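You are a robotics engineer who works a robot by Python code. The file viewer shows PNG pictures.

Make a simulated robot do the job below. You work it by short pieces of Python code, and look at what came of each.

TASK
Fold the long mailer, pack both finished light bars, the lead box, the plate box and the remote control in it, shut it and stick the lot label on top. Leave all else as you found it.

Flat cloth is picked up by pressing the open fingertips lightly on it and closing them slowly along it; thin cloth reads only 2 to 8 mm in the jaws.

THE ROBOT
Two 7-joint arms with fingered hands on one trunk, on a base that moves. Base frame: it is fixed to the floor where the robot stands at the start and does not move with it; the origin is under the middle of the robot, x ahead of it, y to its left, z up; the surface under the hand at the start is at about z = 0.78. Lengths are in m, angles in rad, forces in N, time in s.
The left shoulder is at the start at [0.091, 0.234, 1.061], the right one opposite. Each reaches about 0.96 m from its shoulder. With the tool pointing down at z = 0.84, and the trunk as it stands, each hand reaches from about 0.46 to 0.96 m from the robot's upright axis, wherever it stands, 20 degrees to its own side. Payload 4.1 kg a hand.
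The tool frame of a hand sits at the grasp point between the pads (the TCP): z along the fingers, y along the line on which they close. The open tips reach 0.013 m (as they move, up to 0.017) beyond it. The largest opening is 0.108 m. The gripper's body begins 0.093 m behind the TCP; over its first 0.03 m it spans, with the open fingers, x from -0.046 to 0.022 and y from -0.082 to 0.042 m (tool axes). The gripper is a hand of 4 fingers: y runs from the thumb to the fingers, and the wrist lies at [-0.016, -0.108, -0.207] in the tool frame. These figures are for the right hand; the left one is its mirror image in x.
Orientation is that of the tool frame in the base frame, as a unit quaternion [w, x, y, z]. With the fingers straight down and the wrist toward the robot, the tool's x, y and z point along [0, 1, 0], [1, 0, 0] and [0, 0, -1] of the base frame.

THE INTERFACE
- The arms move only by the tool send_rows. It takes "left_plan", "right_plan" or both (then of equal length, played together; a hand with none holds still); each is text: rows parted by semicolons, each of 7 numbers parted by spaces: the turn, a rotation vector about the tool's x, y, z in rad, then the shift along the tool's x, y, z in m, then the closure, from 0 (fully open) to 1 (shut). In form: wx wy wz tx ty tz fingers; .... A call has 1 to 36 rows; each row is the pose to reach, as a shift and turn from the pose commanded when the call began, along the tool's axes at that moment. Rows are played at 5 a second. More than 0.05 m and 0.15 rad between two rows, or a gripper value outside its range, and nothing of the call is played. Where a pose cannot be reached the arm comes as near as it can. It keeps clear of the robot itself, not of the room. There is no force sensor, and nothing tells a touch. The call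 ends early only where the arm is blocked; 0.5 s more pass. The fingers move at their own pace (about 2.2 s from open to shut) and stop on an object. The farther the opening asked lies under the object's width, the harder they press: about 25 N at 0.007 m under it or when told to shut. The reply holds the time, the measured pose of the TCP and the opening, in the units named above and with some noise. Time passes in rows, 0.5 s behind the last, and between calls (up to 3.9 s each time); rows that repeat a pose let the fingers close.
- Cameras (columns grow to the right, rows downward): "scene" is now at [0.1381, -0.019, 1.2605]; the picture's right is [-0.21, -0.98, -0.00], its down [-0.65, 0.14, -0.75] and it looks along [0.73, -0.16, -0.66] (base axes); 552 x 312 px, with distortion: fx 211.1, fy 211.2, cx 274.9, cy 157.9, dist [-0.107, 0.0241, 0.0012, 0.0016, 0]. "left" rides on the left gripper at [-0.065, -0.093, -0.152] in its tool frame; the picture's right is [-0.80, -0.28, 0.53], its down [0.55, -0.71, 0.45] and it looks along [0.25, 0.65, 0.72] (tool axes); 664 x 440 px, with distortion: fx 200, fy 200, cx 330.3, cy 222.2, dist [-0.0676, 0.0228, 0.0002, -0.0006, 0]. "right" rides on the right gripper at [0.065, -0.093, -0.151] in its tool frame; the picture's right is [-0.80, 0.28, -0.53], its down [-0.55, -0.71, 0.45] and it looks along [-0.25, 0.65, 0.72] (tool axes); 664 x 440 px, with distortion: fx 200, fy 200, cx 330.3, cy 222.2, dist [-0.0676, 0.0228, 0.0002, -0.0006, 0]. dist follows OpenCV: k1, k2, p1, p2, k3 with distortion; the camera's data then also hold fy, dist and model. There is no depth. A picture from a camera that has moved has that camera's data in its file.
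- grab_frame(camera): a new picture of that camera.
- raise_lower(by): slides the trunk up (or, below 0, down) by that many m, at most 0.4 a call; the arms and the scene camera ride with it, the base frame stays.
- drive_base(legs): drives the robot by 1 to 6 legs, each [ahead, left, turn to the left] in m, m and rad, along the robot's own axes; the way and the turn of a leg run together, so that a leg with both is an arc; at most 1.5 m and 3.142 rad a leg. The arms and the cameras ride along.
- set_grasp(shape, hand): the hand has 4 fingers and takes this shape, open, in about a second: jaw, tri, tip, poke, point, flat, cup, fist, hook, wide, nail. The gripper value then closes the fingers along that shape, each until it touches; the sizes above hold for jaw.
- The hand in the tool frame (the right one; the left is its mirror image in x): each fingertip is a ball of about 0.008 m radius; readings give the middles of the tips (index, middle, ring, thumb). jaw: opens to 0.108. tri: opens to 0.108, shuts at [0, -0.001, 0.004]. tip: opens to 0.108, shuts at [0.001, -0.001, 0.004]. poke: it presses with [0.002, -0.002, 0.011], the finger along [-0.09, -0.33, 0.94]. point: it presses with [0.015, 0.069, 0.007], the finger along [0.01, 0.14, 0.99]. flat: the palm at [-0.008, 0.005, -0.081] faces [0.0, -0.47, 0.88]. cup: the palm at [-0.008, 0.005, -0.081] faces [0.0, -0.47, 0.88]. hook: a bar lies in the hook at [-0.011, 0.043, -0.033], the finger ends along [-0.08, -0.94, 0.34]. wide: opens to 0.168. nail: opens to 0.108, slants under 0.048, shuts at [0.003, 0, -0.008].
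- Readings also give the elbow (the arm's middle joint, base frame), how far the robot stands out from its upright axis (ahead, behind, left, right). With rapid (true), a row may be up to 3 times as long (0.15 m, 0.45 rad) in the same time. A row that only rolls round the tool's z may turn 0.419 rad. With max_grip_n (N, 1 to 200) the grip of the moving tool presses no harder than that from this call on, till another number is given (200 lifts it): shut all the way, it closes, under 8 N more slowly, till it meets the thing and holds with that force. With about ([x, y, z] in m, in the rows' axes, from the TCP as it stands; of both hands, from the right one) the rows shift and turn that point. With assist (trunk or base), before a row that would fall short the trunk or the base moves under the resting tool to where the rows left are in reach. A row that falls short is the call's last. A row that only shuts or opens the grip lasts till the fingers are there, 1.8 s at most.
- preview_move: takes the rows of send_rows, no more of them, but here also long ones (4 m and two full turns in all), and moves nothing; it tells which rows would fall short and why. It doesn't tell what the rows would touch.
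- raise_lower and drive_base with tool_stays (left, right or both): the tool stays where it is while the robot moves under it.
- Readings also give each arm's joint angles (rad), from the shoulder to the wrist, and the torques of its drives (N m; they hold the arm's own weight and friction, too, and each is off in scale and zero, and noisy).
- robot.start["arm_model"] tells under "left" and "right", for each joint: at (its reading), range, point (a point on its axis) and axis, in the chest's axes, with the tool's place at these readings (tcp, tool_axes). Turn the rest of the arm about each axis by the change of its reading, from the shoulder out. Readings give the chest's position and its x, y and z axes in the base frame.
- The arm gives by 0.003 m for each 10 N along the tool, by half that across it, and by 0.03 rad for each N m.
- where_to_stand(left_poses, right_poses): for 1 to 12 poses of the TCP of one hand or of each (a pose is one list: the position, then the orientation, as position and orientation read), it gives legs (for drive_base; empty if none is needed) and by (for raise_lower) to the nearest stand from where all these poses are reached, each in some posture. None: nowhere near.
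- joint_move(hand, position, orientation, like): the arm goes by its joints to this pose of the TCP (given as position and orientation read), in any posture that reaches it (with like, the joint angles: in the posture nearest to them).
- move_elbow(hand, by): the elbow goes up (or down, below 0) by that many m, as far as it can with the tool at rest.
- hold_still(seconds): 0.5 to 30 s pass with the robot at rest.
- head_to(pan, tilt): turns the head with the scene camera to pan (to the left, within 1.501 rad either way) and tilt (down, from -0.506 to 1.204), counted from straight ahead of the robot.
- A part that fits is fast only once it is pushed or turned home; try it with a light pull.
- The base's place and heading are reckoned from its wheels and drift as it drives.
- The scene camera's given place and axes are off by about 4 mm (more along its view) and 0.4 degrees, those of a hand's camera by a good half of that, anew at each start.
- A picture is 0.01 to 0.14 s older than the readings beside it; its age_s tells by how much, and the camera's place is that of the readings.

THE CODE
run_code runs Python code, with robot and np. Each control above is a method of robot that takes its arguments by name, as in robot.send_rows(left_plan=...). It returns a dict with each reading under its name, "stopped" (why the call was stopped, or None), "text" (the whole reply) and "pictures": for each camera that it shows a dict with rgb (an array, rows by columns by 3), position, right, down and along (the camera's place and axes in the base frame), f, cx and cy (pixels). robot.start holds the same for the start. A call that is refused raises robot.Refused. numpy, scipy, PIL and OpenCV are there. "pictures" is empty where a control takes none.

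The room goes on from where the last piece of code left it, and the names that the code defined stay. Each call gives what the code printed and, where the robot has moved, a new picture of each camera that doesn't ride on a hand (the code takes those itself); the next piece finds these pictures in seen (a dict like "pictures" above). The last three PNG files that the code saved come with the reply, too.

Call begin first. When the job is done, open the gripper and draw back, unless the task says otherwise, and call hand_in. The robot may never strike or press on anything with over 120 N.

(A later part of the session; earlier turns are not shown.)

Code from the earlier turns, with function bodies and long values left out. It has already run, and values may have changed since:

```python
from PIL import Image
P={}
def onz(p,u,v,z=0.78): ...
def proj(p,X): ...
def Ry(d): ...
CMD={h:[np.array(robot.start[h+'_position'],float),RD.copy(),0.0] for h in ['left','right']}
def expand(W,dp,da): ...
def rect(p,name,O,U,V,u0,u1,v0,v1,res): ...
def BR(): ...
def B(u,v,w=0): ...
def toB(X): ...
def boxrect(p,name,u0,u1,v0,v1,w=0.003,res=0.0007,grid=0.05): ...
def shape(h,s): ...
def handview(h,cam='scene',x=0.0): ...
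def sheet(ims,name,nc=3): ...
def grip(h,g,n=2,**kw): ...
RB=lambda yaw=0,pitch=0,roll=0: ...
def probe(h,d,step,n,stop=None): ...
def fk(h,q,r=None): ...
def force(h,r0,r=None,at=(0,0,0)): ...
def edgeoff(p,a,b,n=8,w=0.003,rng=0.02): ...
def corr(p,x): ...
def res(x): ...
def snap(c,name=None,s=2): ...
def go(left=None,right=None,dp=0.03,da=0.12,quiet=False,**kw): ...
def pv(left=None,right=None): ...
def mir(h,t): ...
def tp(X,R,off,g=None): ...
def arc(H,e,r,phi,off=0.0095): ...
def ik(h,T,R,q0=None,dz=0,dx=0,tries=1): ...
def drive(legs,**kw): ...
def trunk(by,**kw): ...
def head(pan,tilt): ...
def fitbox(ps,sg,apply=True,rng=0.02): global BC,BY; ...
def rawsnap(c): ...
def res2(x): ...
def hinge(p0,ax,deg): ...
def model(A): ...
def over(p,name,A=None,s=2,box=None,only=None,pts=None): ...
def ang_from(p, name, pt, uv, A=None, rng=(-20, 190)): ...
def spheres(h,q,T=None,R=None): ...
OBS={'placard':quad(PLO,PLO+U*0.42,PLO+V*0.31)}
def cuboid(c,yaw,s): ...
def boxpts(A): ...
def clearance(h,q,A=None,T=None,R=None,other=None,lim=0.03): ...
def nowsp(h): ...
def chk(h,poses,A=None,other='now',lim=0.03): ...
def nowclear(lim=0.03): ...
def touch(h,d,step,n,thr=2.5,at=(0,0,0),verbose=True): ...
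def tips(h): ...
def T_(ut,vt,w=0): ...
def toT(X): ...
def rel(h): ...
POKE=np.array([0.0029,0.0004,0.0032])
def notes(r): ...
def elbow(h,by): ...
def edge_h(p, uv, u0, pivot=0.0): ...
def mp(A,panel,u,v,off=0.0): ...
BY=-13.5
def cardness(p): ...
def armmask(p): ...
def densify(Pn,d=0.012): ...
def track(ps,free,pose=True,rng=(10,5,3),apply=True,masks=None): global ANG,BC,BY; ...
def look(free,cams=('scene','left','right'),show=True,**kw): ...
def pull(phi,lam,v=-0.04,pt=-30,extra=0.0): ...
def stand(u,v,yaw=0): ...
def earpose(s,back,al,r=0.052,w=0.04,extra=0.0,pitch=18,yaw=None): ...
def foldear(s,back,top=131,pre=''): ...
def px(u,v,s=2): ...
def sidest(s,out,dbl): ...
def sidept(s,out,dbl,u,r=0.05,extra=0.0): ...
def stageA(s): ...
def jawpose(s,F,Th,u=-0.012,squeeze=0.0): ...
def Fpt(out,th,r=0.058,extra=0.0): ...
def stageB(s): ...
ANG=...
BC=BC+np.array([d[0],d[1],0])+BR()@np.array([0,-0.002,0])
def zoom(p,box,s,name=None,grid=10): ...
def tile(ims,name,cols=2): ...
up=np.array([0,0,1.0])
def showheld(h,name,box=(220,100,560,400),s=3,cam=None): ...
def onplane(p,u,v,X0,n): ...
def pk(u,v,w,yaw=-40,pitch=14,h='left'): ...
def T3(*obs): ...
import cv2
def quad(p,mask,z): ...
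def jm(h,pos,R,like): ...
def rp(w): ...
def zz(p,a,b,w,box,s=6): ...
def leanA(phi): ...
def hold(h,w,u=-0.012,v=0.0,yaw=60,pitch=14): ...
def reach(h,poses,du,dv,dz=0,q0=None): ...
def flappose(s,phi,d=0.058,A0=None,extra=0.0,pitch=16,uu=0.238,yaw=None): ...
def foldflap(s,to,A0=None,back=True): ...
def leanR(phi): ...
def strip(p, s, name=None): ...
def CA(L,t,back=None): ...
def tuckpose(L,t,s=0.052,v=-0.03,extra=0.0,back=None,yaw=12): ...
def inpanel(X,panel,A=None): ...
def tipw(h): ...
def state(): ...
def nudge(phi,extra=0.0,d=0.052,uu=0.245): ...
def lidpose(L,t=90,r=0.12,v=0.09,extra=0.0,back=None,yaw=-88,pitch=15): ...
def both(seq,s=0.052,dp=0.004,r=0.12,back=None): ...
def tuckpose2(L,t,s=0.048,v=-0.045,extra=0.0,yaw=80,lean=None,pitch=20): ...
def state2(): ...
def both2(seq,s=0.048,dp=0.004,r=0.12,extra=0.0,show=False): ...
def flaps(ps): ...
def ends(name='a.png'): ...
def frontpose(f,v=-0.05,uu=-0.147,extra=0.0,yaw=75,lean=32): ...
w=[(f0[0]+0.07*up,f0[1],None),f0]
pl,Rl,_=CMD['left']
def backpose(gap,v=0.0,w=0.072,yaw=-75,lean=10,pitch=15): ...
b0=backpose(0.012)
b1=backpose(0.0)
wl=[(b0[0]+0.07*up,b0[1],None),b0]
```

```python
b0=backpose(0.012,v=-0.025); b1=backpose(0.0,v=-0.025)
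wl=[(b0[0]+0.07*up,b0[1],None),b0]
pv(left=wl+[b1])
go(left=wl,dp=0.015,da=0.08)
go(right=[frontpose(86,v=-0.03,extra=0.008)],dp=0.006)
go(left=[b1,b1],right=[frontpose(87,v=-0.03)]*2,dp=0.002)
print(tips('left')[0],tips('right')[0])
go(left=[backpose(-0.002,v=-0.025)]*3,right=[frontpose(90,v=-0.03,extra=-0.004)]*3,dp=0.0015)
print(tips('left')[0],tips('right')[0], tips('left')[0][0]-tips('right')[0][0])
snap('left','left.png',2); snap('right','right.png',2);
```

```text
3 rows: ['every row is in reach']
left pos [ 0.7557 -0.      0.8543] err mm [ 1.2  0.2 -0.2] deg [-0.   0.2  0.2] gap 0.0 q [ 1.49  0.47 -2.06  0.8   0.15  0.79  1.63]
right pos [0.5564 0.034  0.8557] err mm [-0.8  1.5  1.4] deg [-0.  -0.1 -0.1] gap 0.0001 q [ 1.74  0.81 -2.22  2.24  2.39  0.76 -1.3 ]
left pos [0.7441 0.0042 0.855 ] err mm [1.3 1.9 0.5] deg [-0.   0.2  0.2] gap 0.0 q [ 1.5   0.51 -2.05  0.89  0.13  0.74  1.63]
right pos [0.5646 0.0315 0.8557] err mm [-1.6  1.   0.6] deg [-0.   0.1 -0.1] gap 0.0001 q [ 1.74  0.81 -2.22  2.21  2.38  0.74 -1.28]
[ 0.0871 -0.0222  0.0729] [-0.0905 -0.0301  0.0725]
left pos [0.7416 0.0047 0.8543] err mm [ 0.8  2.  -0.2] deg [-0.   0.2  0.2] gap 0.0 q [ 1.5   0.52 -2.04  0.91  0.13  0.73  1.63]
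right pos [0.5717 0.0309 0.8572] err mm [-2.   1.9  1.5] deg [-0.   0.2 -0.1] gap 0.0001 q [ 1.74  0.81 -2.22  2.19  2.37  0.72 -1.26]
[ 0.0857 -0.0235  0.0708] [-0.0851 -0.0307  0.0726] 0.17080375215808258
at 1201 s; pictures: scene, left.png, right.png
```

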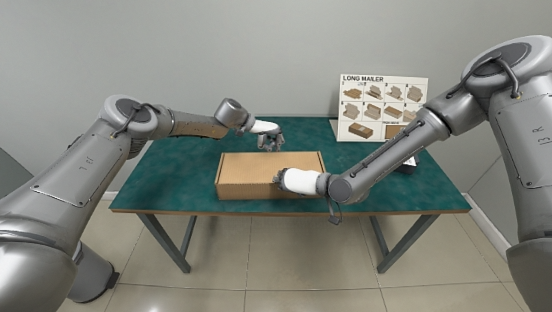

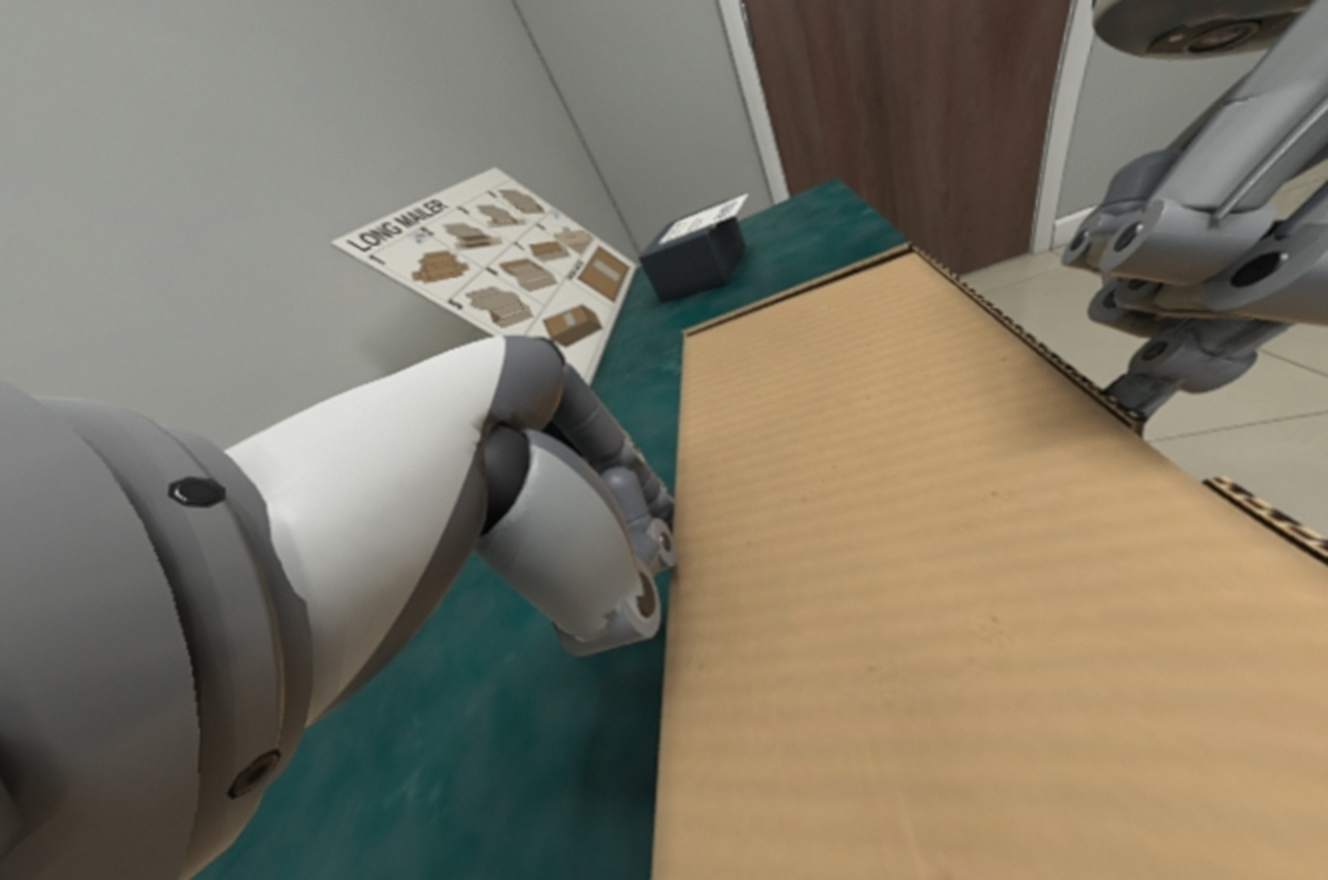

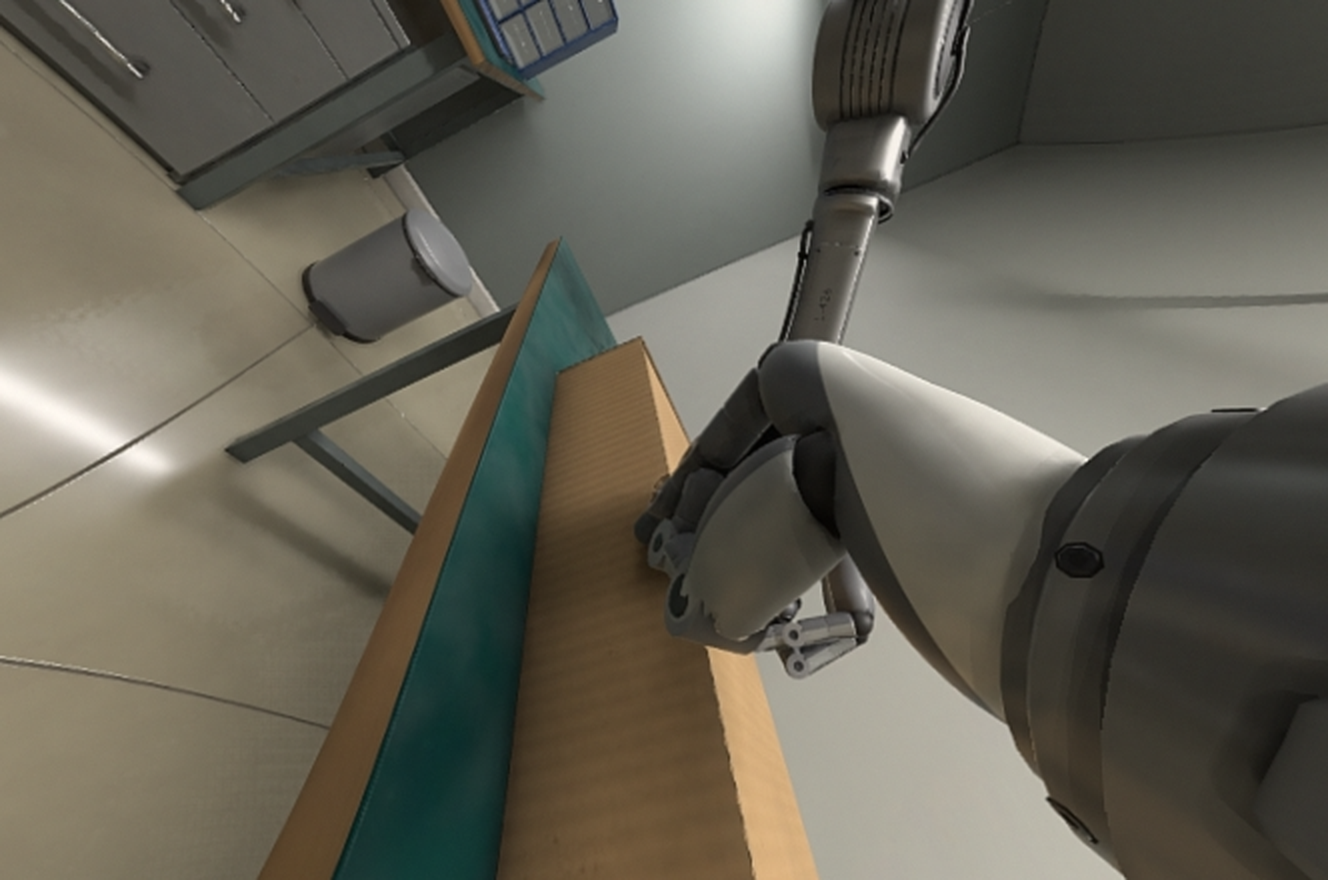

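```python
go(left=[backpose(0.012,v=-0.025)],right=[frontpose(86,v=-0.03,extra=0.012)],dp=0.003)
pl,Rl,_=CMD['left']; pr,Rr,_=CMD['right']
go(left=[(pl+0.07*up,Rl,None),(B(-0.03,0.13,0.17),RB(-85,10),None)],right=[(pr+0.07*up,Rr,None),(B(-0.03,-0.15,0.17),RB(80,10),None)],dp=0.015,da=0.08)
ps=ends(); snap('left','left.png',2); snap('right','right.png',2);
```

```text
left pos [0.7542 0.0007 0.8538] err mm [-0.3  0.9 -0.7] deg [-0.   0.2  0.2] gap 0.0 q [ 1.49  0.48 -2.06  0.8   0.15  0.79  1.64]
right pos [0.5513 0.034  0.854 ] err mm [-2.   0.7 -0. ] deg [ 0.1  0.1 -0.1] gap 0.0001 q [ 1.73  0.81 -2.23  2.25  2.4   0.77 -1.31]
left pos [0.6566 0.1769 0.949 ] err mm [-1.1  0.  -1. ] deg [ 0.2 -0.1  0.2] gap 0.0 q [ 1.71  1.1  -2.09  1.64 -0.12  0.61  1.5 ]
right pos [ 0.5992 -0.0966  0.9502] err mm [-0.3  0.4  0.2] deg [-0.1 -0.  -0.2] gap 0.0001 q [ 1.61  1.14 -1.63  1.81  2.38 -0.62 -0.87]
at 1208 s; pictures: scene, a.png, left.png, right.png
```

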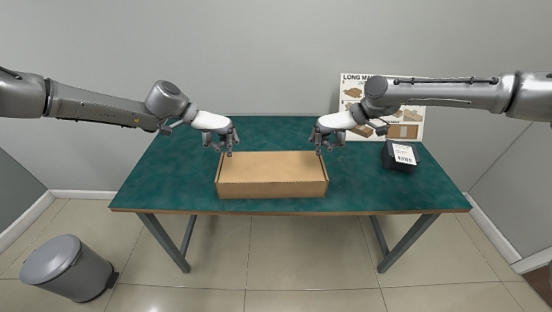

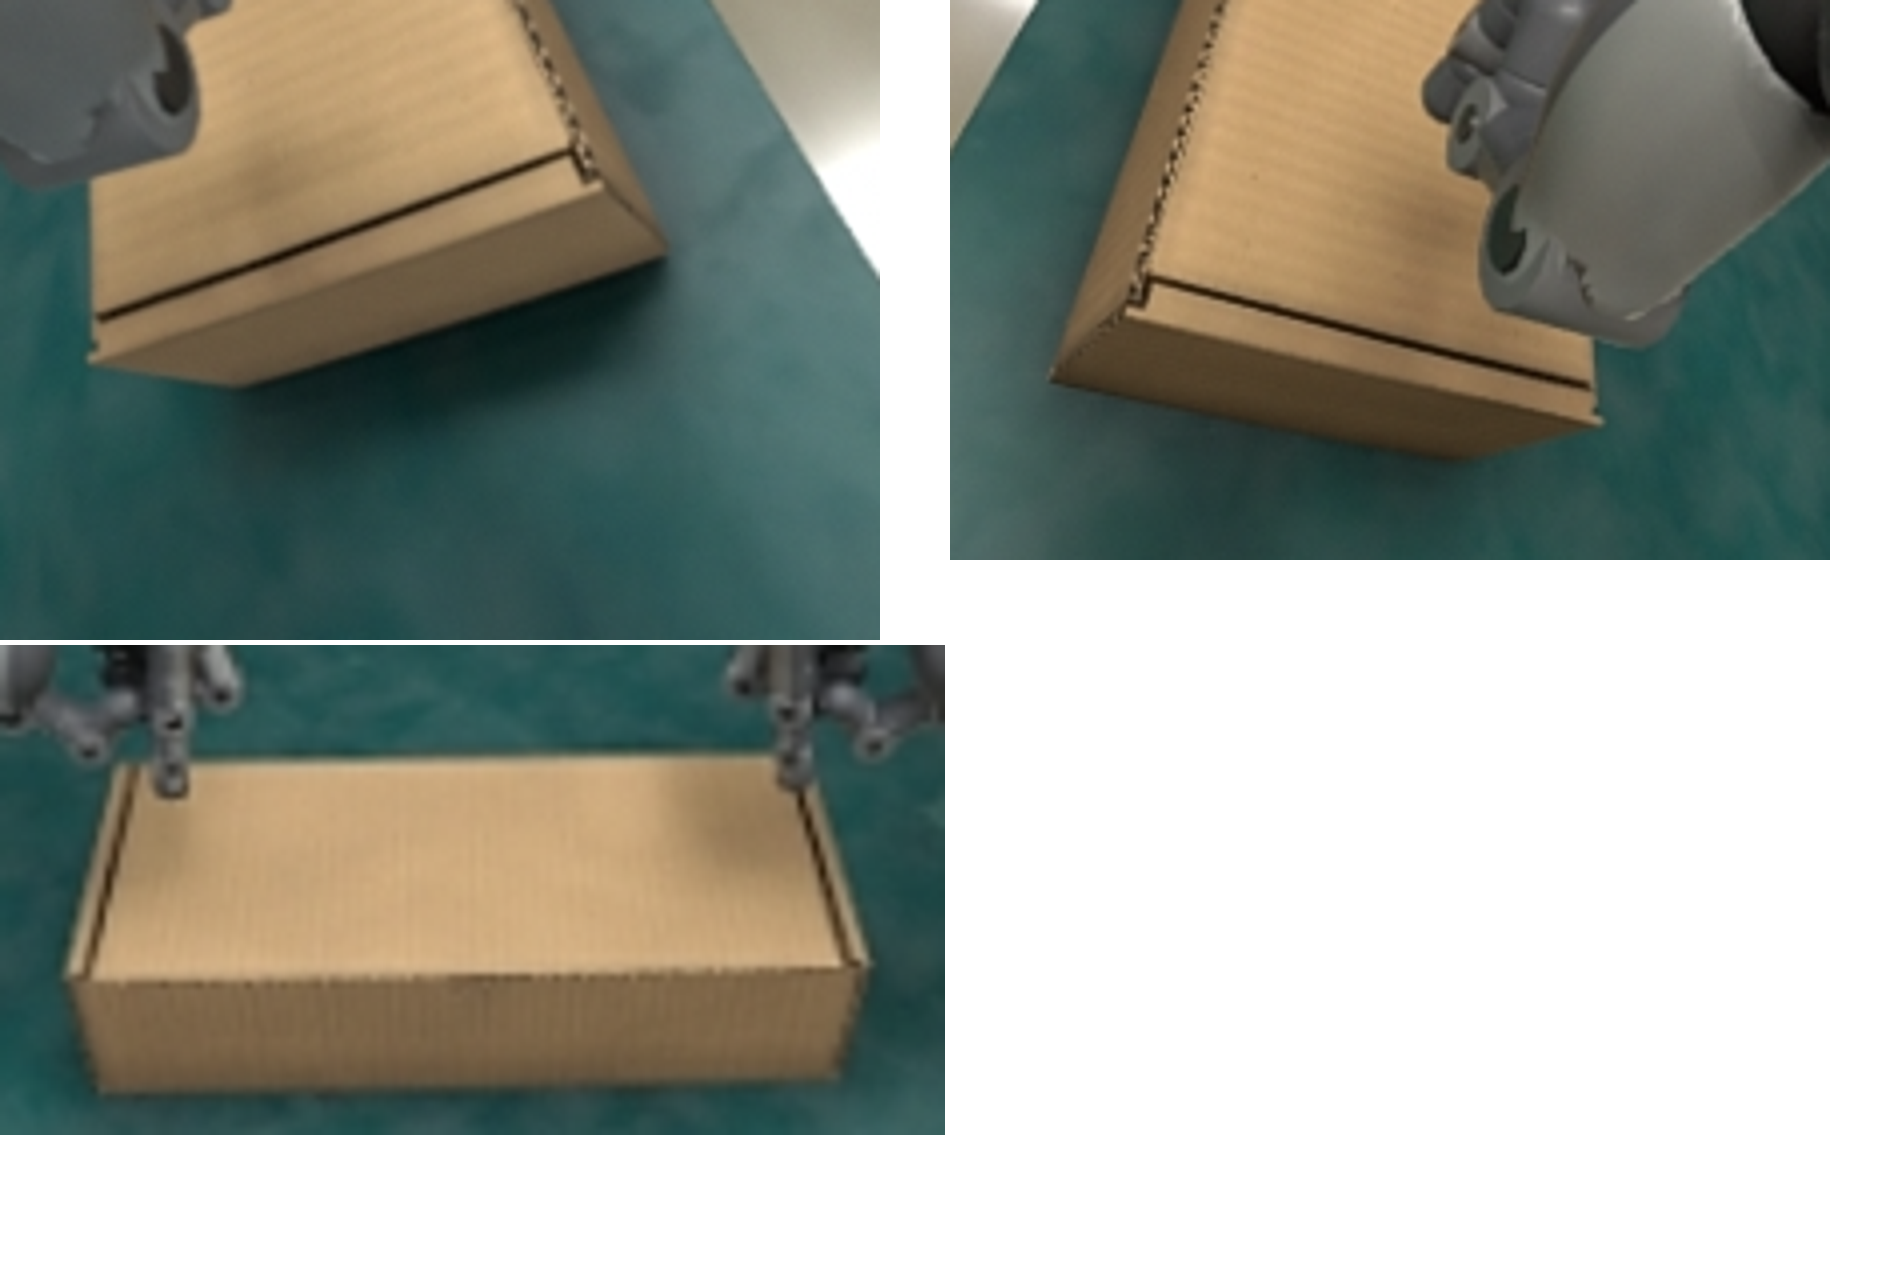

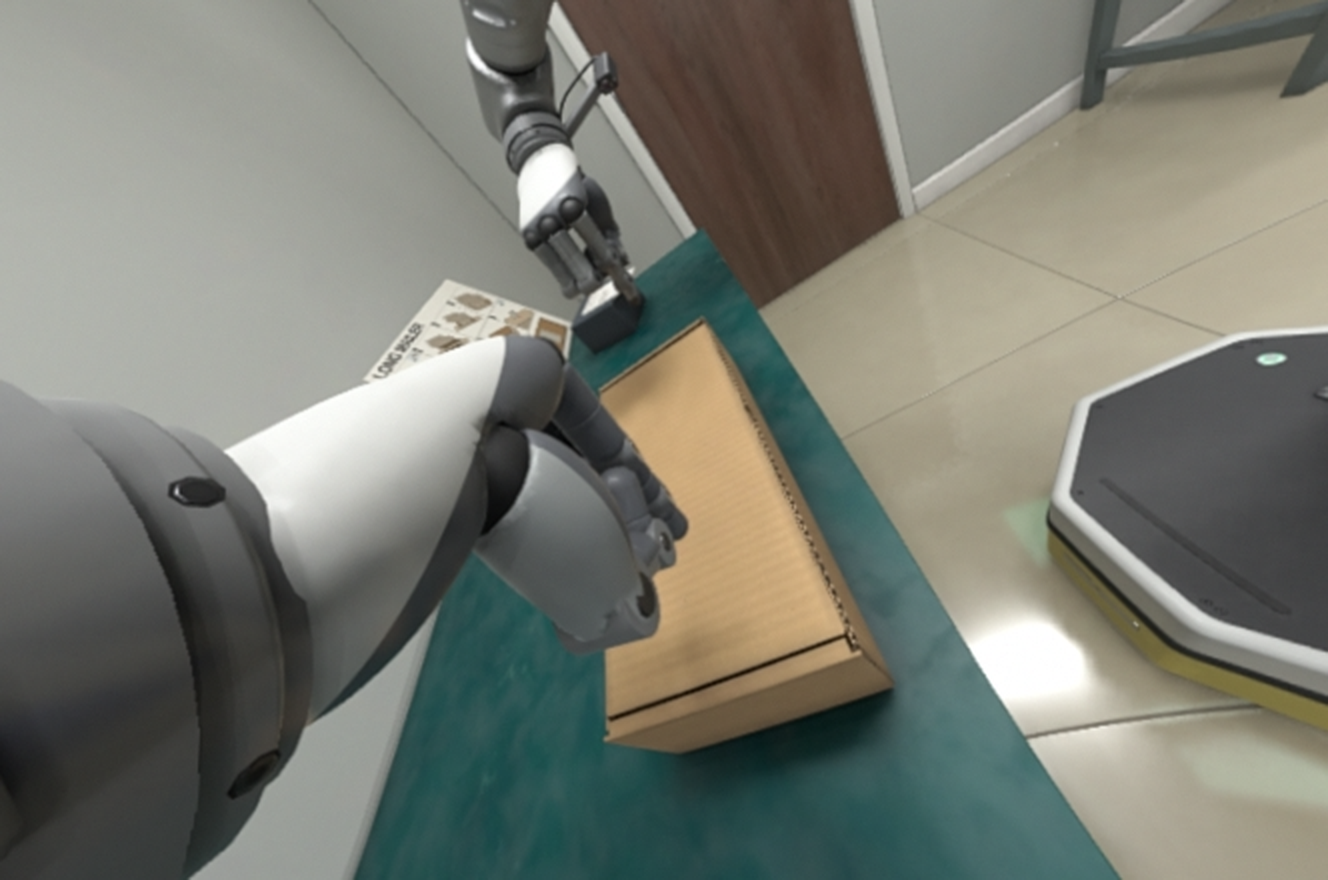

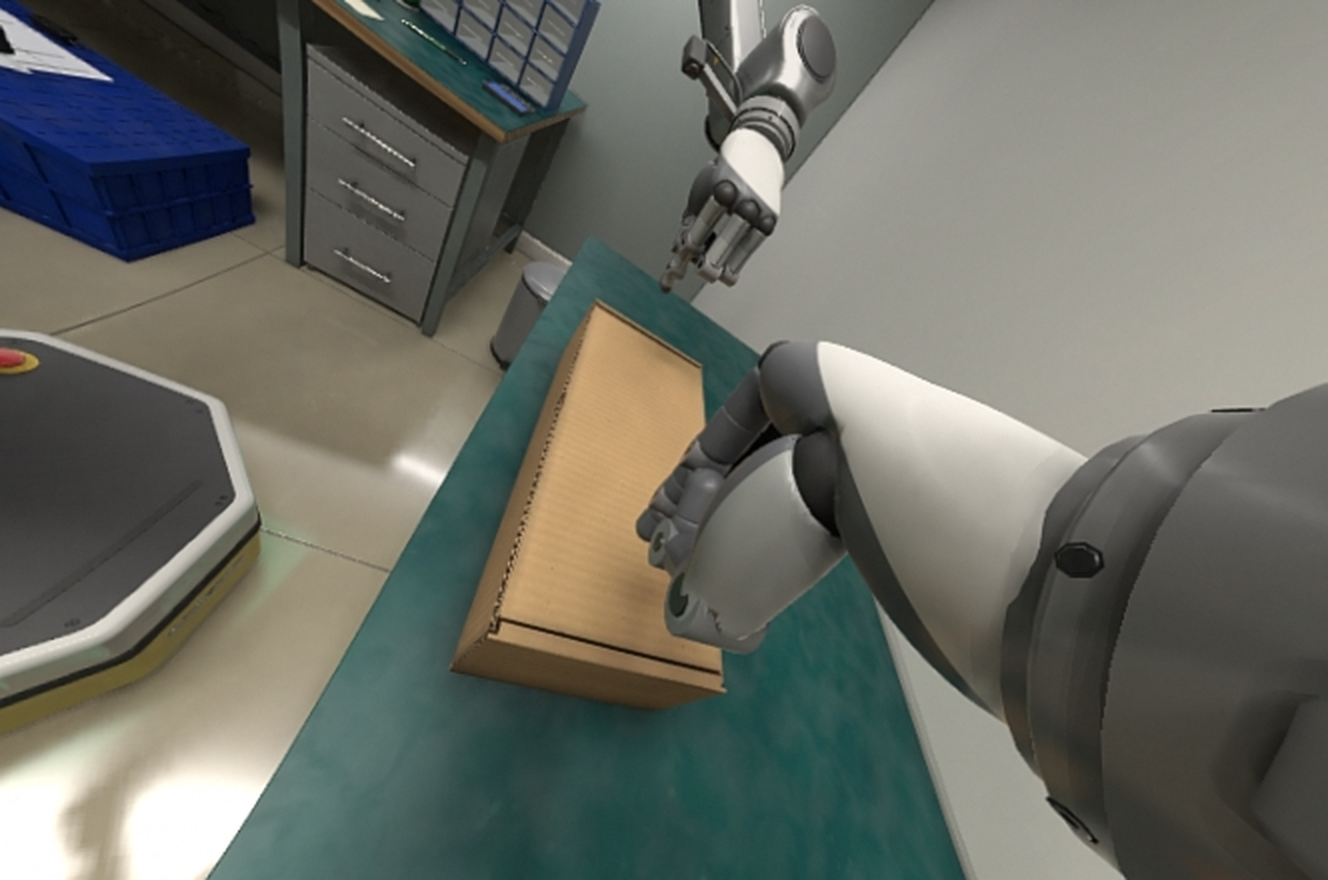

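```python
ANG.update({'front':90,'back':90,'lid':90.5,'tuck':89.5,'dustL':88,'dustR':88})
ps=look([],show=False); print(BC,BY)
for n,X in dict(fl=(0.683,-0.474,0.86),fr=(0.649,-0.538,0.86),nr=(0.549,-0.483,0.86),nl=(0.589,-0.416,0.86)).items(): print(n,toB(np.array(X)))
print({k:(np.round(np.min([toB(x) for x in v],0),3),np.round(np.max([toB(x) for x in v],0),3)) for k,v in OBS.items()} if isinstance(OBS,dict) else type(OBS))
```

```text
track n 440 mad 0.55 d [ 1.1 -0.2  0.6] {}
[0.6611 0.043  0.78  ] -11.369074794011581
fl [ 0.1234 -0.5026  0.08  ]
fr [ 0.1027 -0.572   0.08  ]
nr [-0.0062 -0.5378  0.08  ]
nl [ 0.0198 -0.4642  0.08  ]
{'placard': (array([ 0.234, -0.731,  0.002]), array([ 0.414, -0.309,  0.264])), 'disp': (array([-0.008, -0.602, -0.   ]), array([ 0.17 , -0.447,  0.086]))}
at 1208 s; pictures: none, as the robot has not moved
```

```python
go(left=[(B(-0.06,0.22,0.24),RB(-70,10),None)],right=[(B(-0.08,-0.22,0.24),RB(30,15),None)],dp=0.03,da=0.12)
drive([[0,-0.16,0]])
shape('right','jaw')
wv=[(B(-0.07,-0.42,0.17),RB(-10,10),1.0)]
pv(right=wv); chk('right',wv)
go(right=wv)
V=[snap('right','right.png',2)]; snap('scene','scene.png',2);
```

```text
left pos [0.6432 0.2725 1.0209] err mm [-2.4  2.   0.9] deg [-0.1 -0.   0.4] gap 0.0 q [ 1.9   1.4  -2.22  1.83 -0.21  0.53  1.72]
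right pos [ 0.5385 -0.1552  1.0207] err mm [-0.8  1.7  0.7] deg [-0.1 -0.3 -0.3] gap 0.0001 q [ 0.7   1.24 -0.57  2.38  0.93 -1.06  0.73]
[] None [-0.0217, 0.033, -0.226]
2 rows: ['every row is in reach']
0 ikerr 0.0 margin 0.17 [ 1.   1.2 -1.2  2.3  0.5 -1.4  1.6] {}
right pos [ 0.5103 -0.3555  0.9505] err mm [ 0.6 -0.6  0.5] deg [-0.  -0.1  0.1] gap 0.02 q [ 0.68  1.02 -0.73  2.34  0.46 -1.62  1.3 ]
at 1217 s; pictures: scene, right.png, scene.png
```

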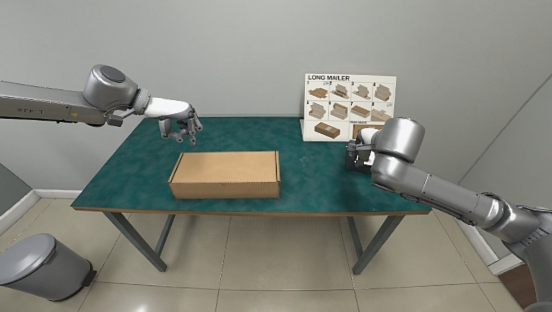

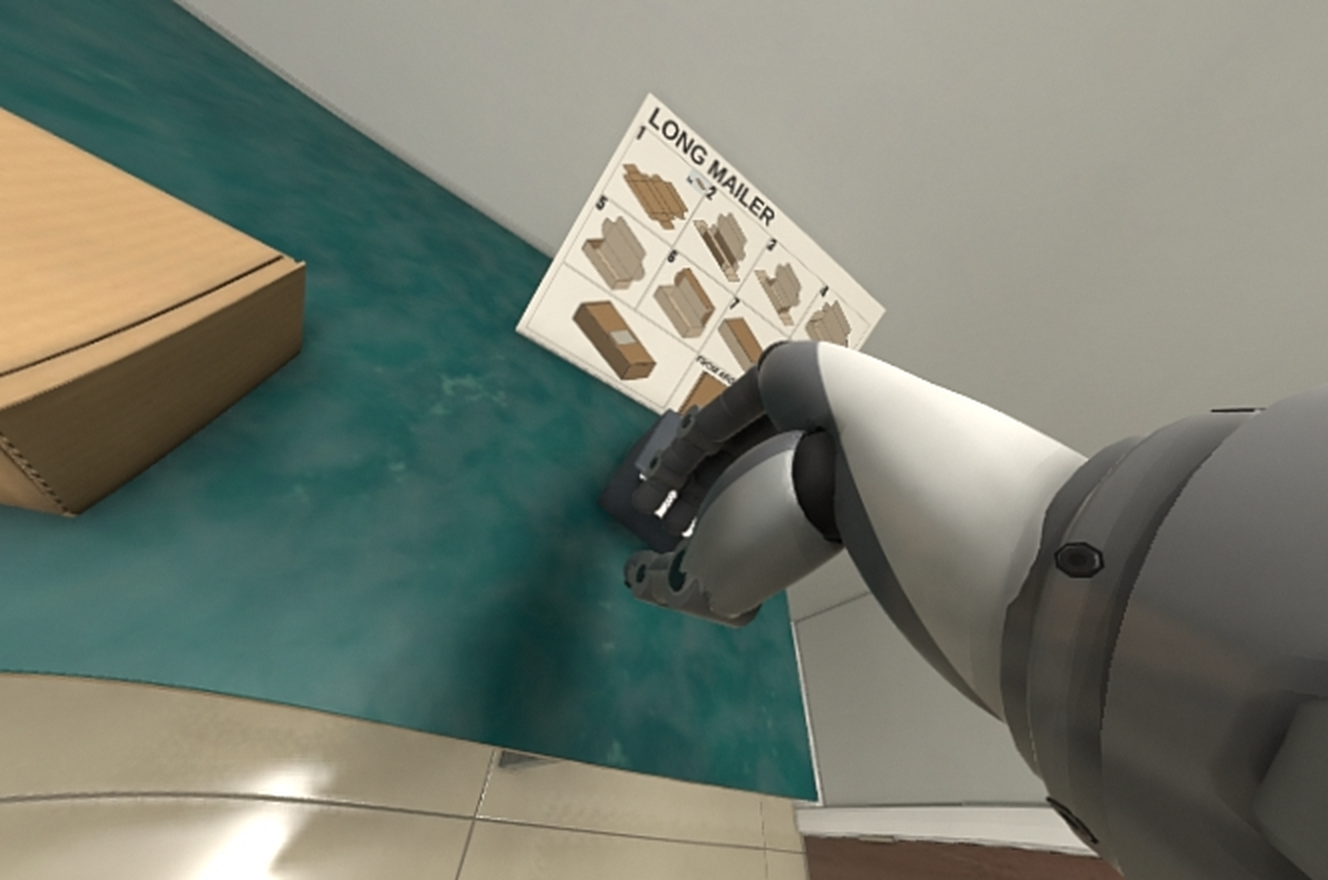

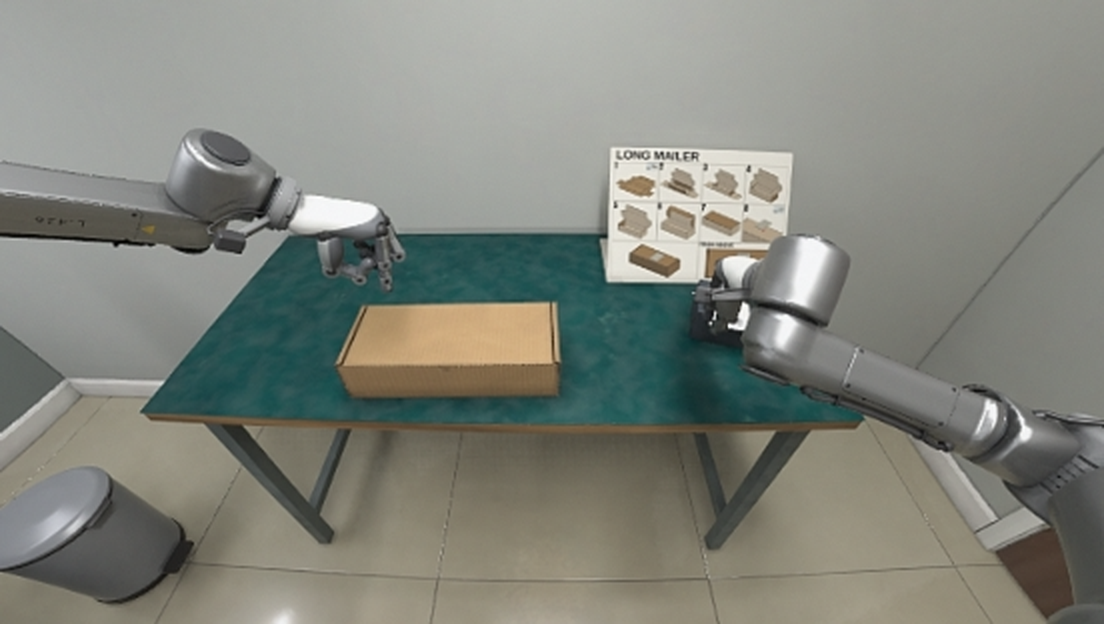

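```python
wA=(B(0.10,-0.63,0.17),RB(-10,15),1.0); wB=(B(0.03,-0.645,0.15),RB(-12,42),1.0)
chk('right',[wA,wB]); pv(right=[wA,wB])
go(right=[wA,wA]); V=[snap('right','a.png',2)]
go(right=[wB,wB]); V.append(snap('right','b.png',2))
```

```text
0 ikerr 0.0 margin 0.93 [ 0.7  1.1 -0.6  1.6  0.7 -1.   0.8] {}
1 ikerr 0.0 margin 0.72 [ 0.2  0.9 -0.3  1.8 -0.1 -0.7  1.1] {}
3 rows: ['every row is in reach']
right pos [ 0.6351 -0.5968  0.949 ] err mm [ 0.2 -2.5 -1. ] deg [ 0.  -0.2 -0.2] gap 0.0 q [ 0.74  1.1  -0.64  1.61  0.66 -0.98  0.84]
right pos [ 0.5633 -0.595   0.9305] err mm [-0.   0.2  0.5] deg [ 0.  -0.2 -0. ] gap 0.0 q [ 0.22  0.97 -0.31  1.81 -0.18 -0.67  1.2 ]
at 1222 s; pictures: scene, a.png, b.png
```

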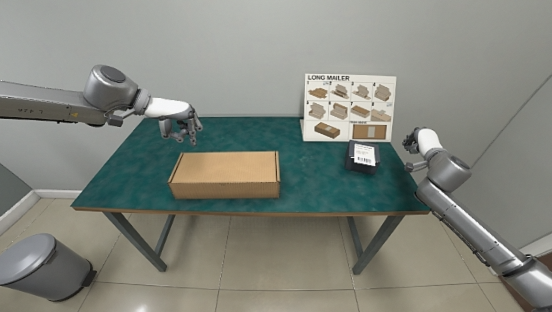

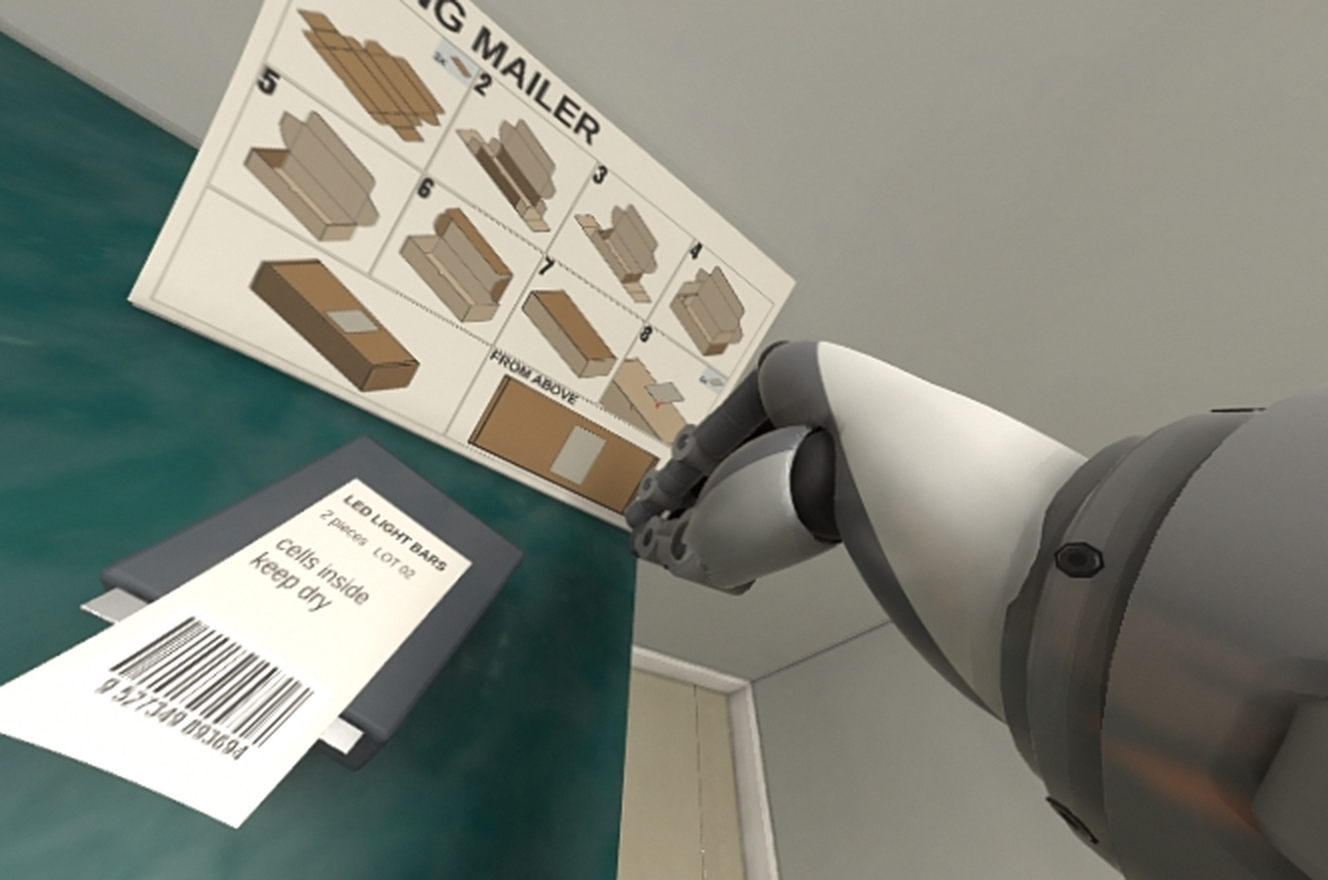

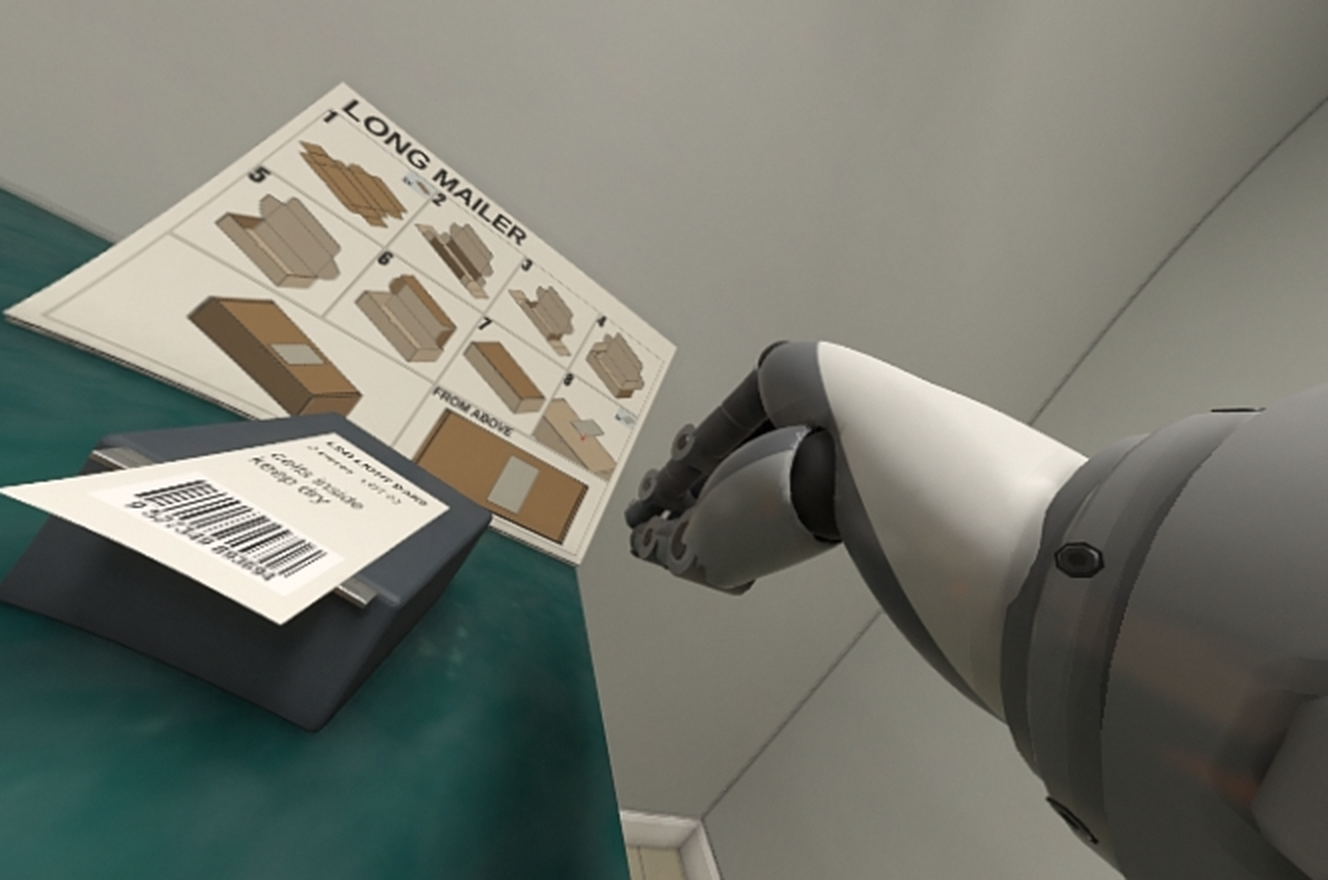

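```python
wC=(B(-0.02,-0.60,0.14),RB(-18,42),1.0)
chk('right',[wC]); go(right=[wC,wC]); V.append(snap('right','c.png',2))
h=lambda p,u,v:(p,u/2-0.25,v/2-0.25)
pts=dict(fl=[(357,478),(333,432)],fr=[(472,564),(448,508)],nr=[(238,828),(281,624)],dbl=[(364,435),(338,412)],dbr=[(523,552),(492,517)],dfr=[(385,740),(400,605)],dfl=[(100,577),(100,442)],barl=[(81,607),(92,456)],barr=[(350,754),(365,605)])
LP={}
for k,(a,b) in pts.items():
    X=T3(h(V[0],*a),h(V[1],*b)); LP[k]=X; print(k,np.round(toB(X)*1000,1))
```

```text
0 ikerr 0.0 margin 0.53 [ 0.1  0.8 -0.3  2.  -0.3 -0.9  1.2] {}
right pos [ 0.5221 -0.5409  0.9197] err mm [-1.1  0.4 -0.3] deg [-0.  -0.3 -0.2] gap 0.0 q [ 0.13  0.87 -0.33  2.   -0.34 -0.93  1.24]
fl [ 132.1 -498.6   76.6]
fr [ 107.5 -570.9   75.7]
nr [  -0.8 -534.8   76.6]
dbl [ 161.1 -489.    76.2]
dbr [ 129.  -598.9   70.8]
dfr [  24.5 -564.7   73.9]
dfl [  60.6 -454.7   72.3]
barl [  50.7 -459.3   73.5]
barr [  18.9 -554.1   74.2]
at 1223 s; pictures: scene, c.png
```

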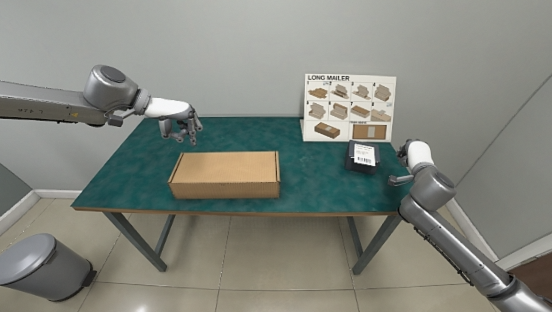

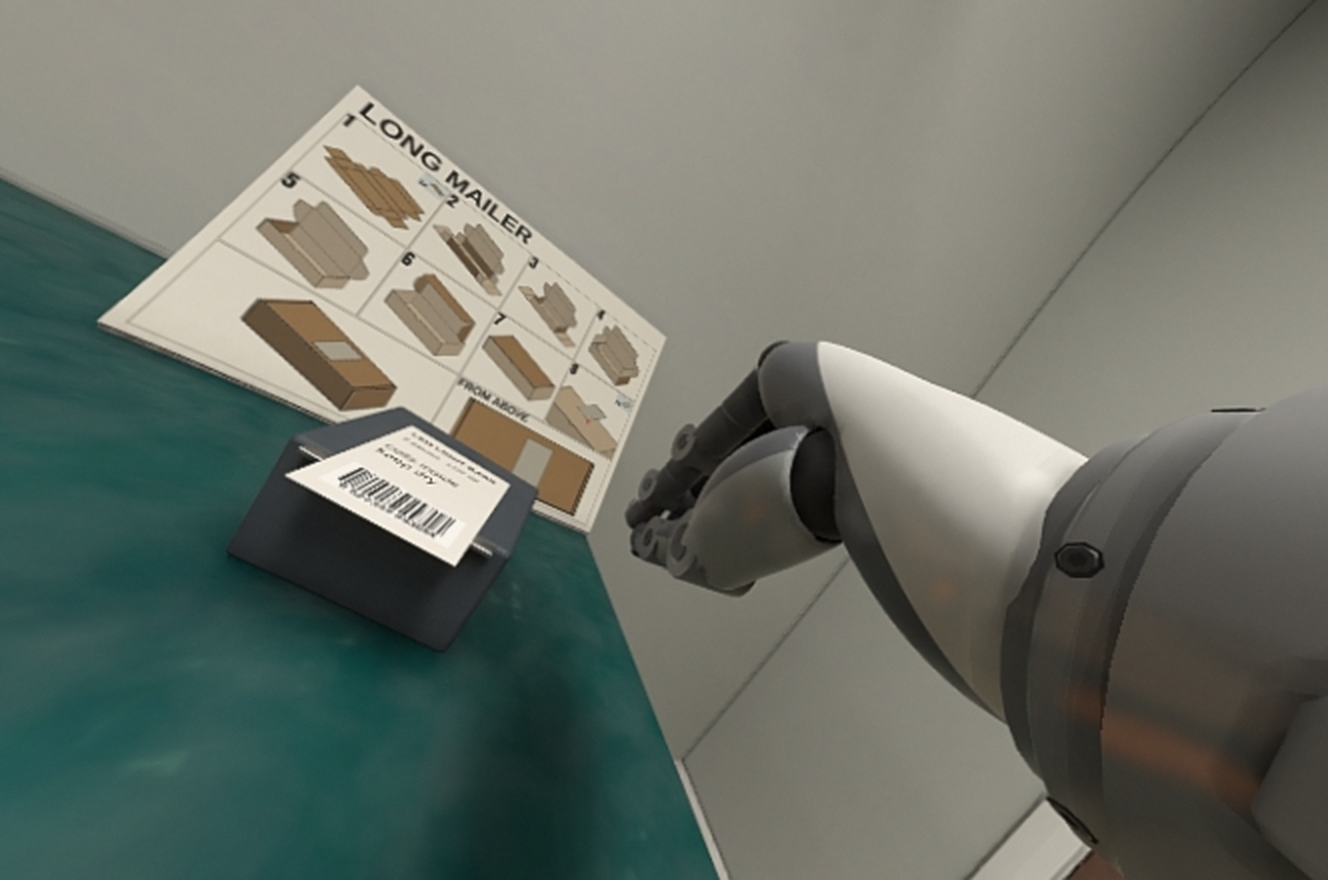

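```python
LP['fl']=T3(h(V[0],357,478),h(V[1],333,432),h(V[2],411,425))
LP['fr']=T3(h(V[0],472,564),h(V[1],448,508),h(V[2],510,486))
LP['nr']=T3(h(V[0],238,828),h(V[1],281,624),h(V[2],455,566))
LP['nl']=T3(h(V[1],-3,491),h(V[2],284,475))
for k in ['fl','fr','nr','nl']: print(k,np.round(toB(LP[k])*1000,1))
# placard plane
c0=T3(h(V[0],128,301),h(V[1],3,314),h(V[2],97,322)); c1=T3(h(V[1],580,566),h(V[2],587,533),(P['scene'],391,141)) 
c3=T3(h(V[1],343,82),h(V[2],359,85),(P['scene'],304.5,73.5)); c2=T3(h(V[0],797,280),h(V[1],678,345),h(V[2],667,335))
ex=(c2-c3); ey=(c0-c3); print(np.linalg.norm(ex),np.linalg.norm(ey),np.round(toB(c0),3),np.round(toB(c2),3))
def rect(p,W=1260,H=900):
    a,b=np.meshgrid(np.linspace(0,1,W),np.linspace(0,1,H)); X=c3+a[...,None]*ex+b[...,None]*ey
    uv=proj(p,X.reshape(-1,3)).reshape(H,W,2).astype(np.float32)
    return Image.fromarray(cv2.remap(p['rgb'],uv[...,0],uv[...,1],cv2.INTER_CUBIC))
rect(V[0]).save('a.png'); rect(V[1]).save('b.png')
print('table edge', np.round(toB(onz(P['scene'],415,208.5)),3), np.round(toB(onz(P['scene'],300,211)),3))
```

```text
fl [ 132.2 -498.6   76.3]
fr [ 107.3 -571.2   75.7]
nr [  -0.8 -534.9   76.1]
nl [  24.8 -462.4   74.9]
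0.41862511709313865 0.30027755863084177 [ 0.248 -0.311  0.006] [ 0.385 -0.733  0.27 ]
table edge [-0.14  -0.654  0.   ] [-0.133 -0.251  0.   ]
at 1223 s; pictures: a.png, b.png
```

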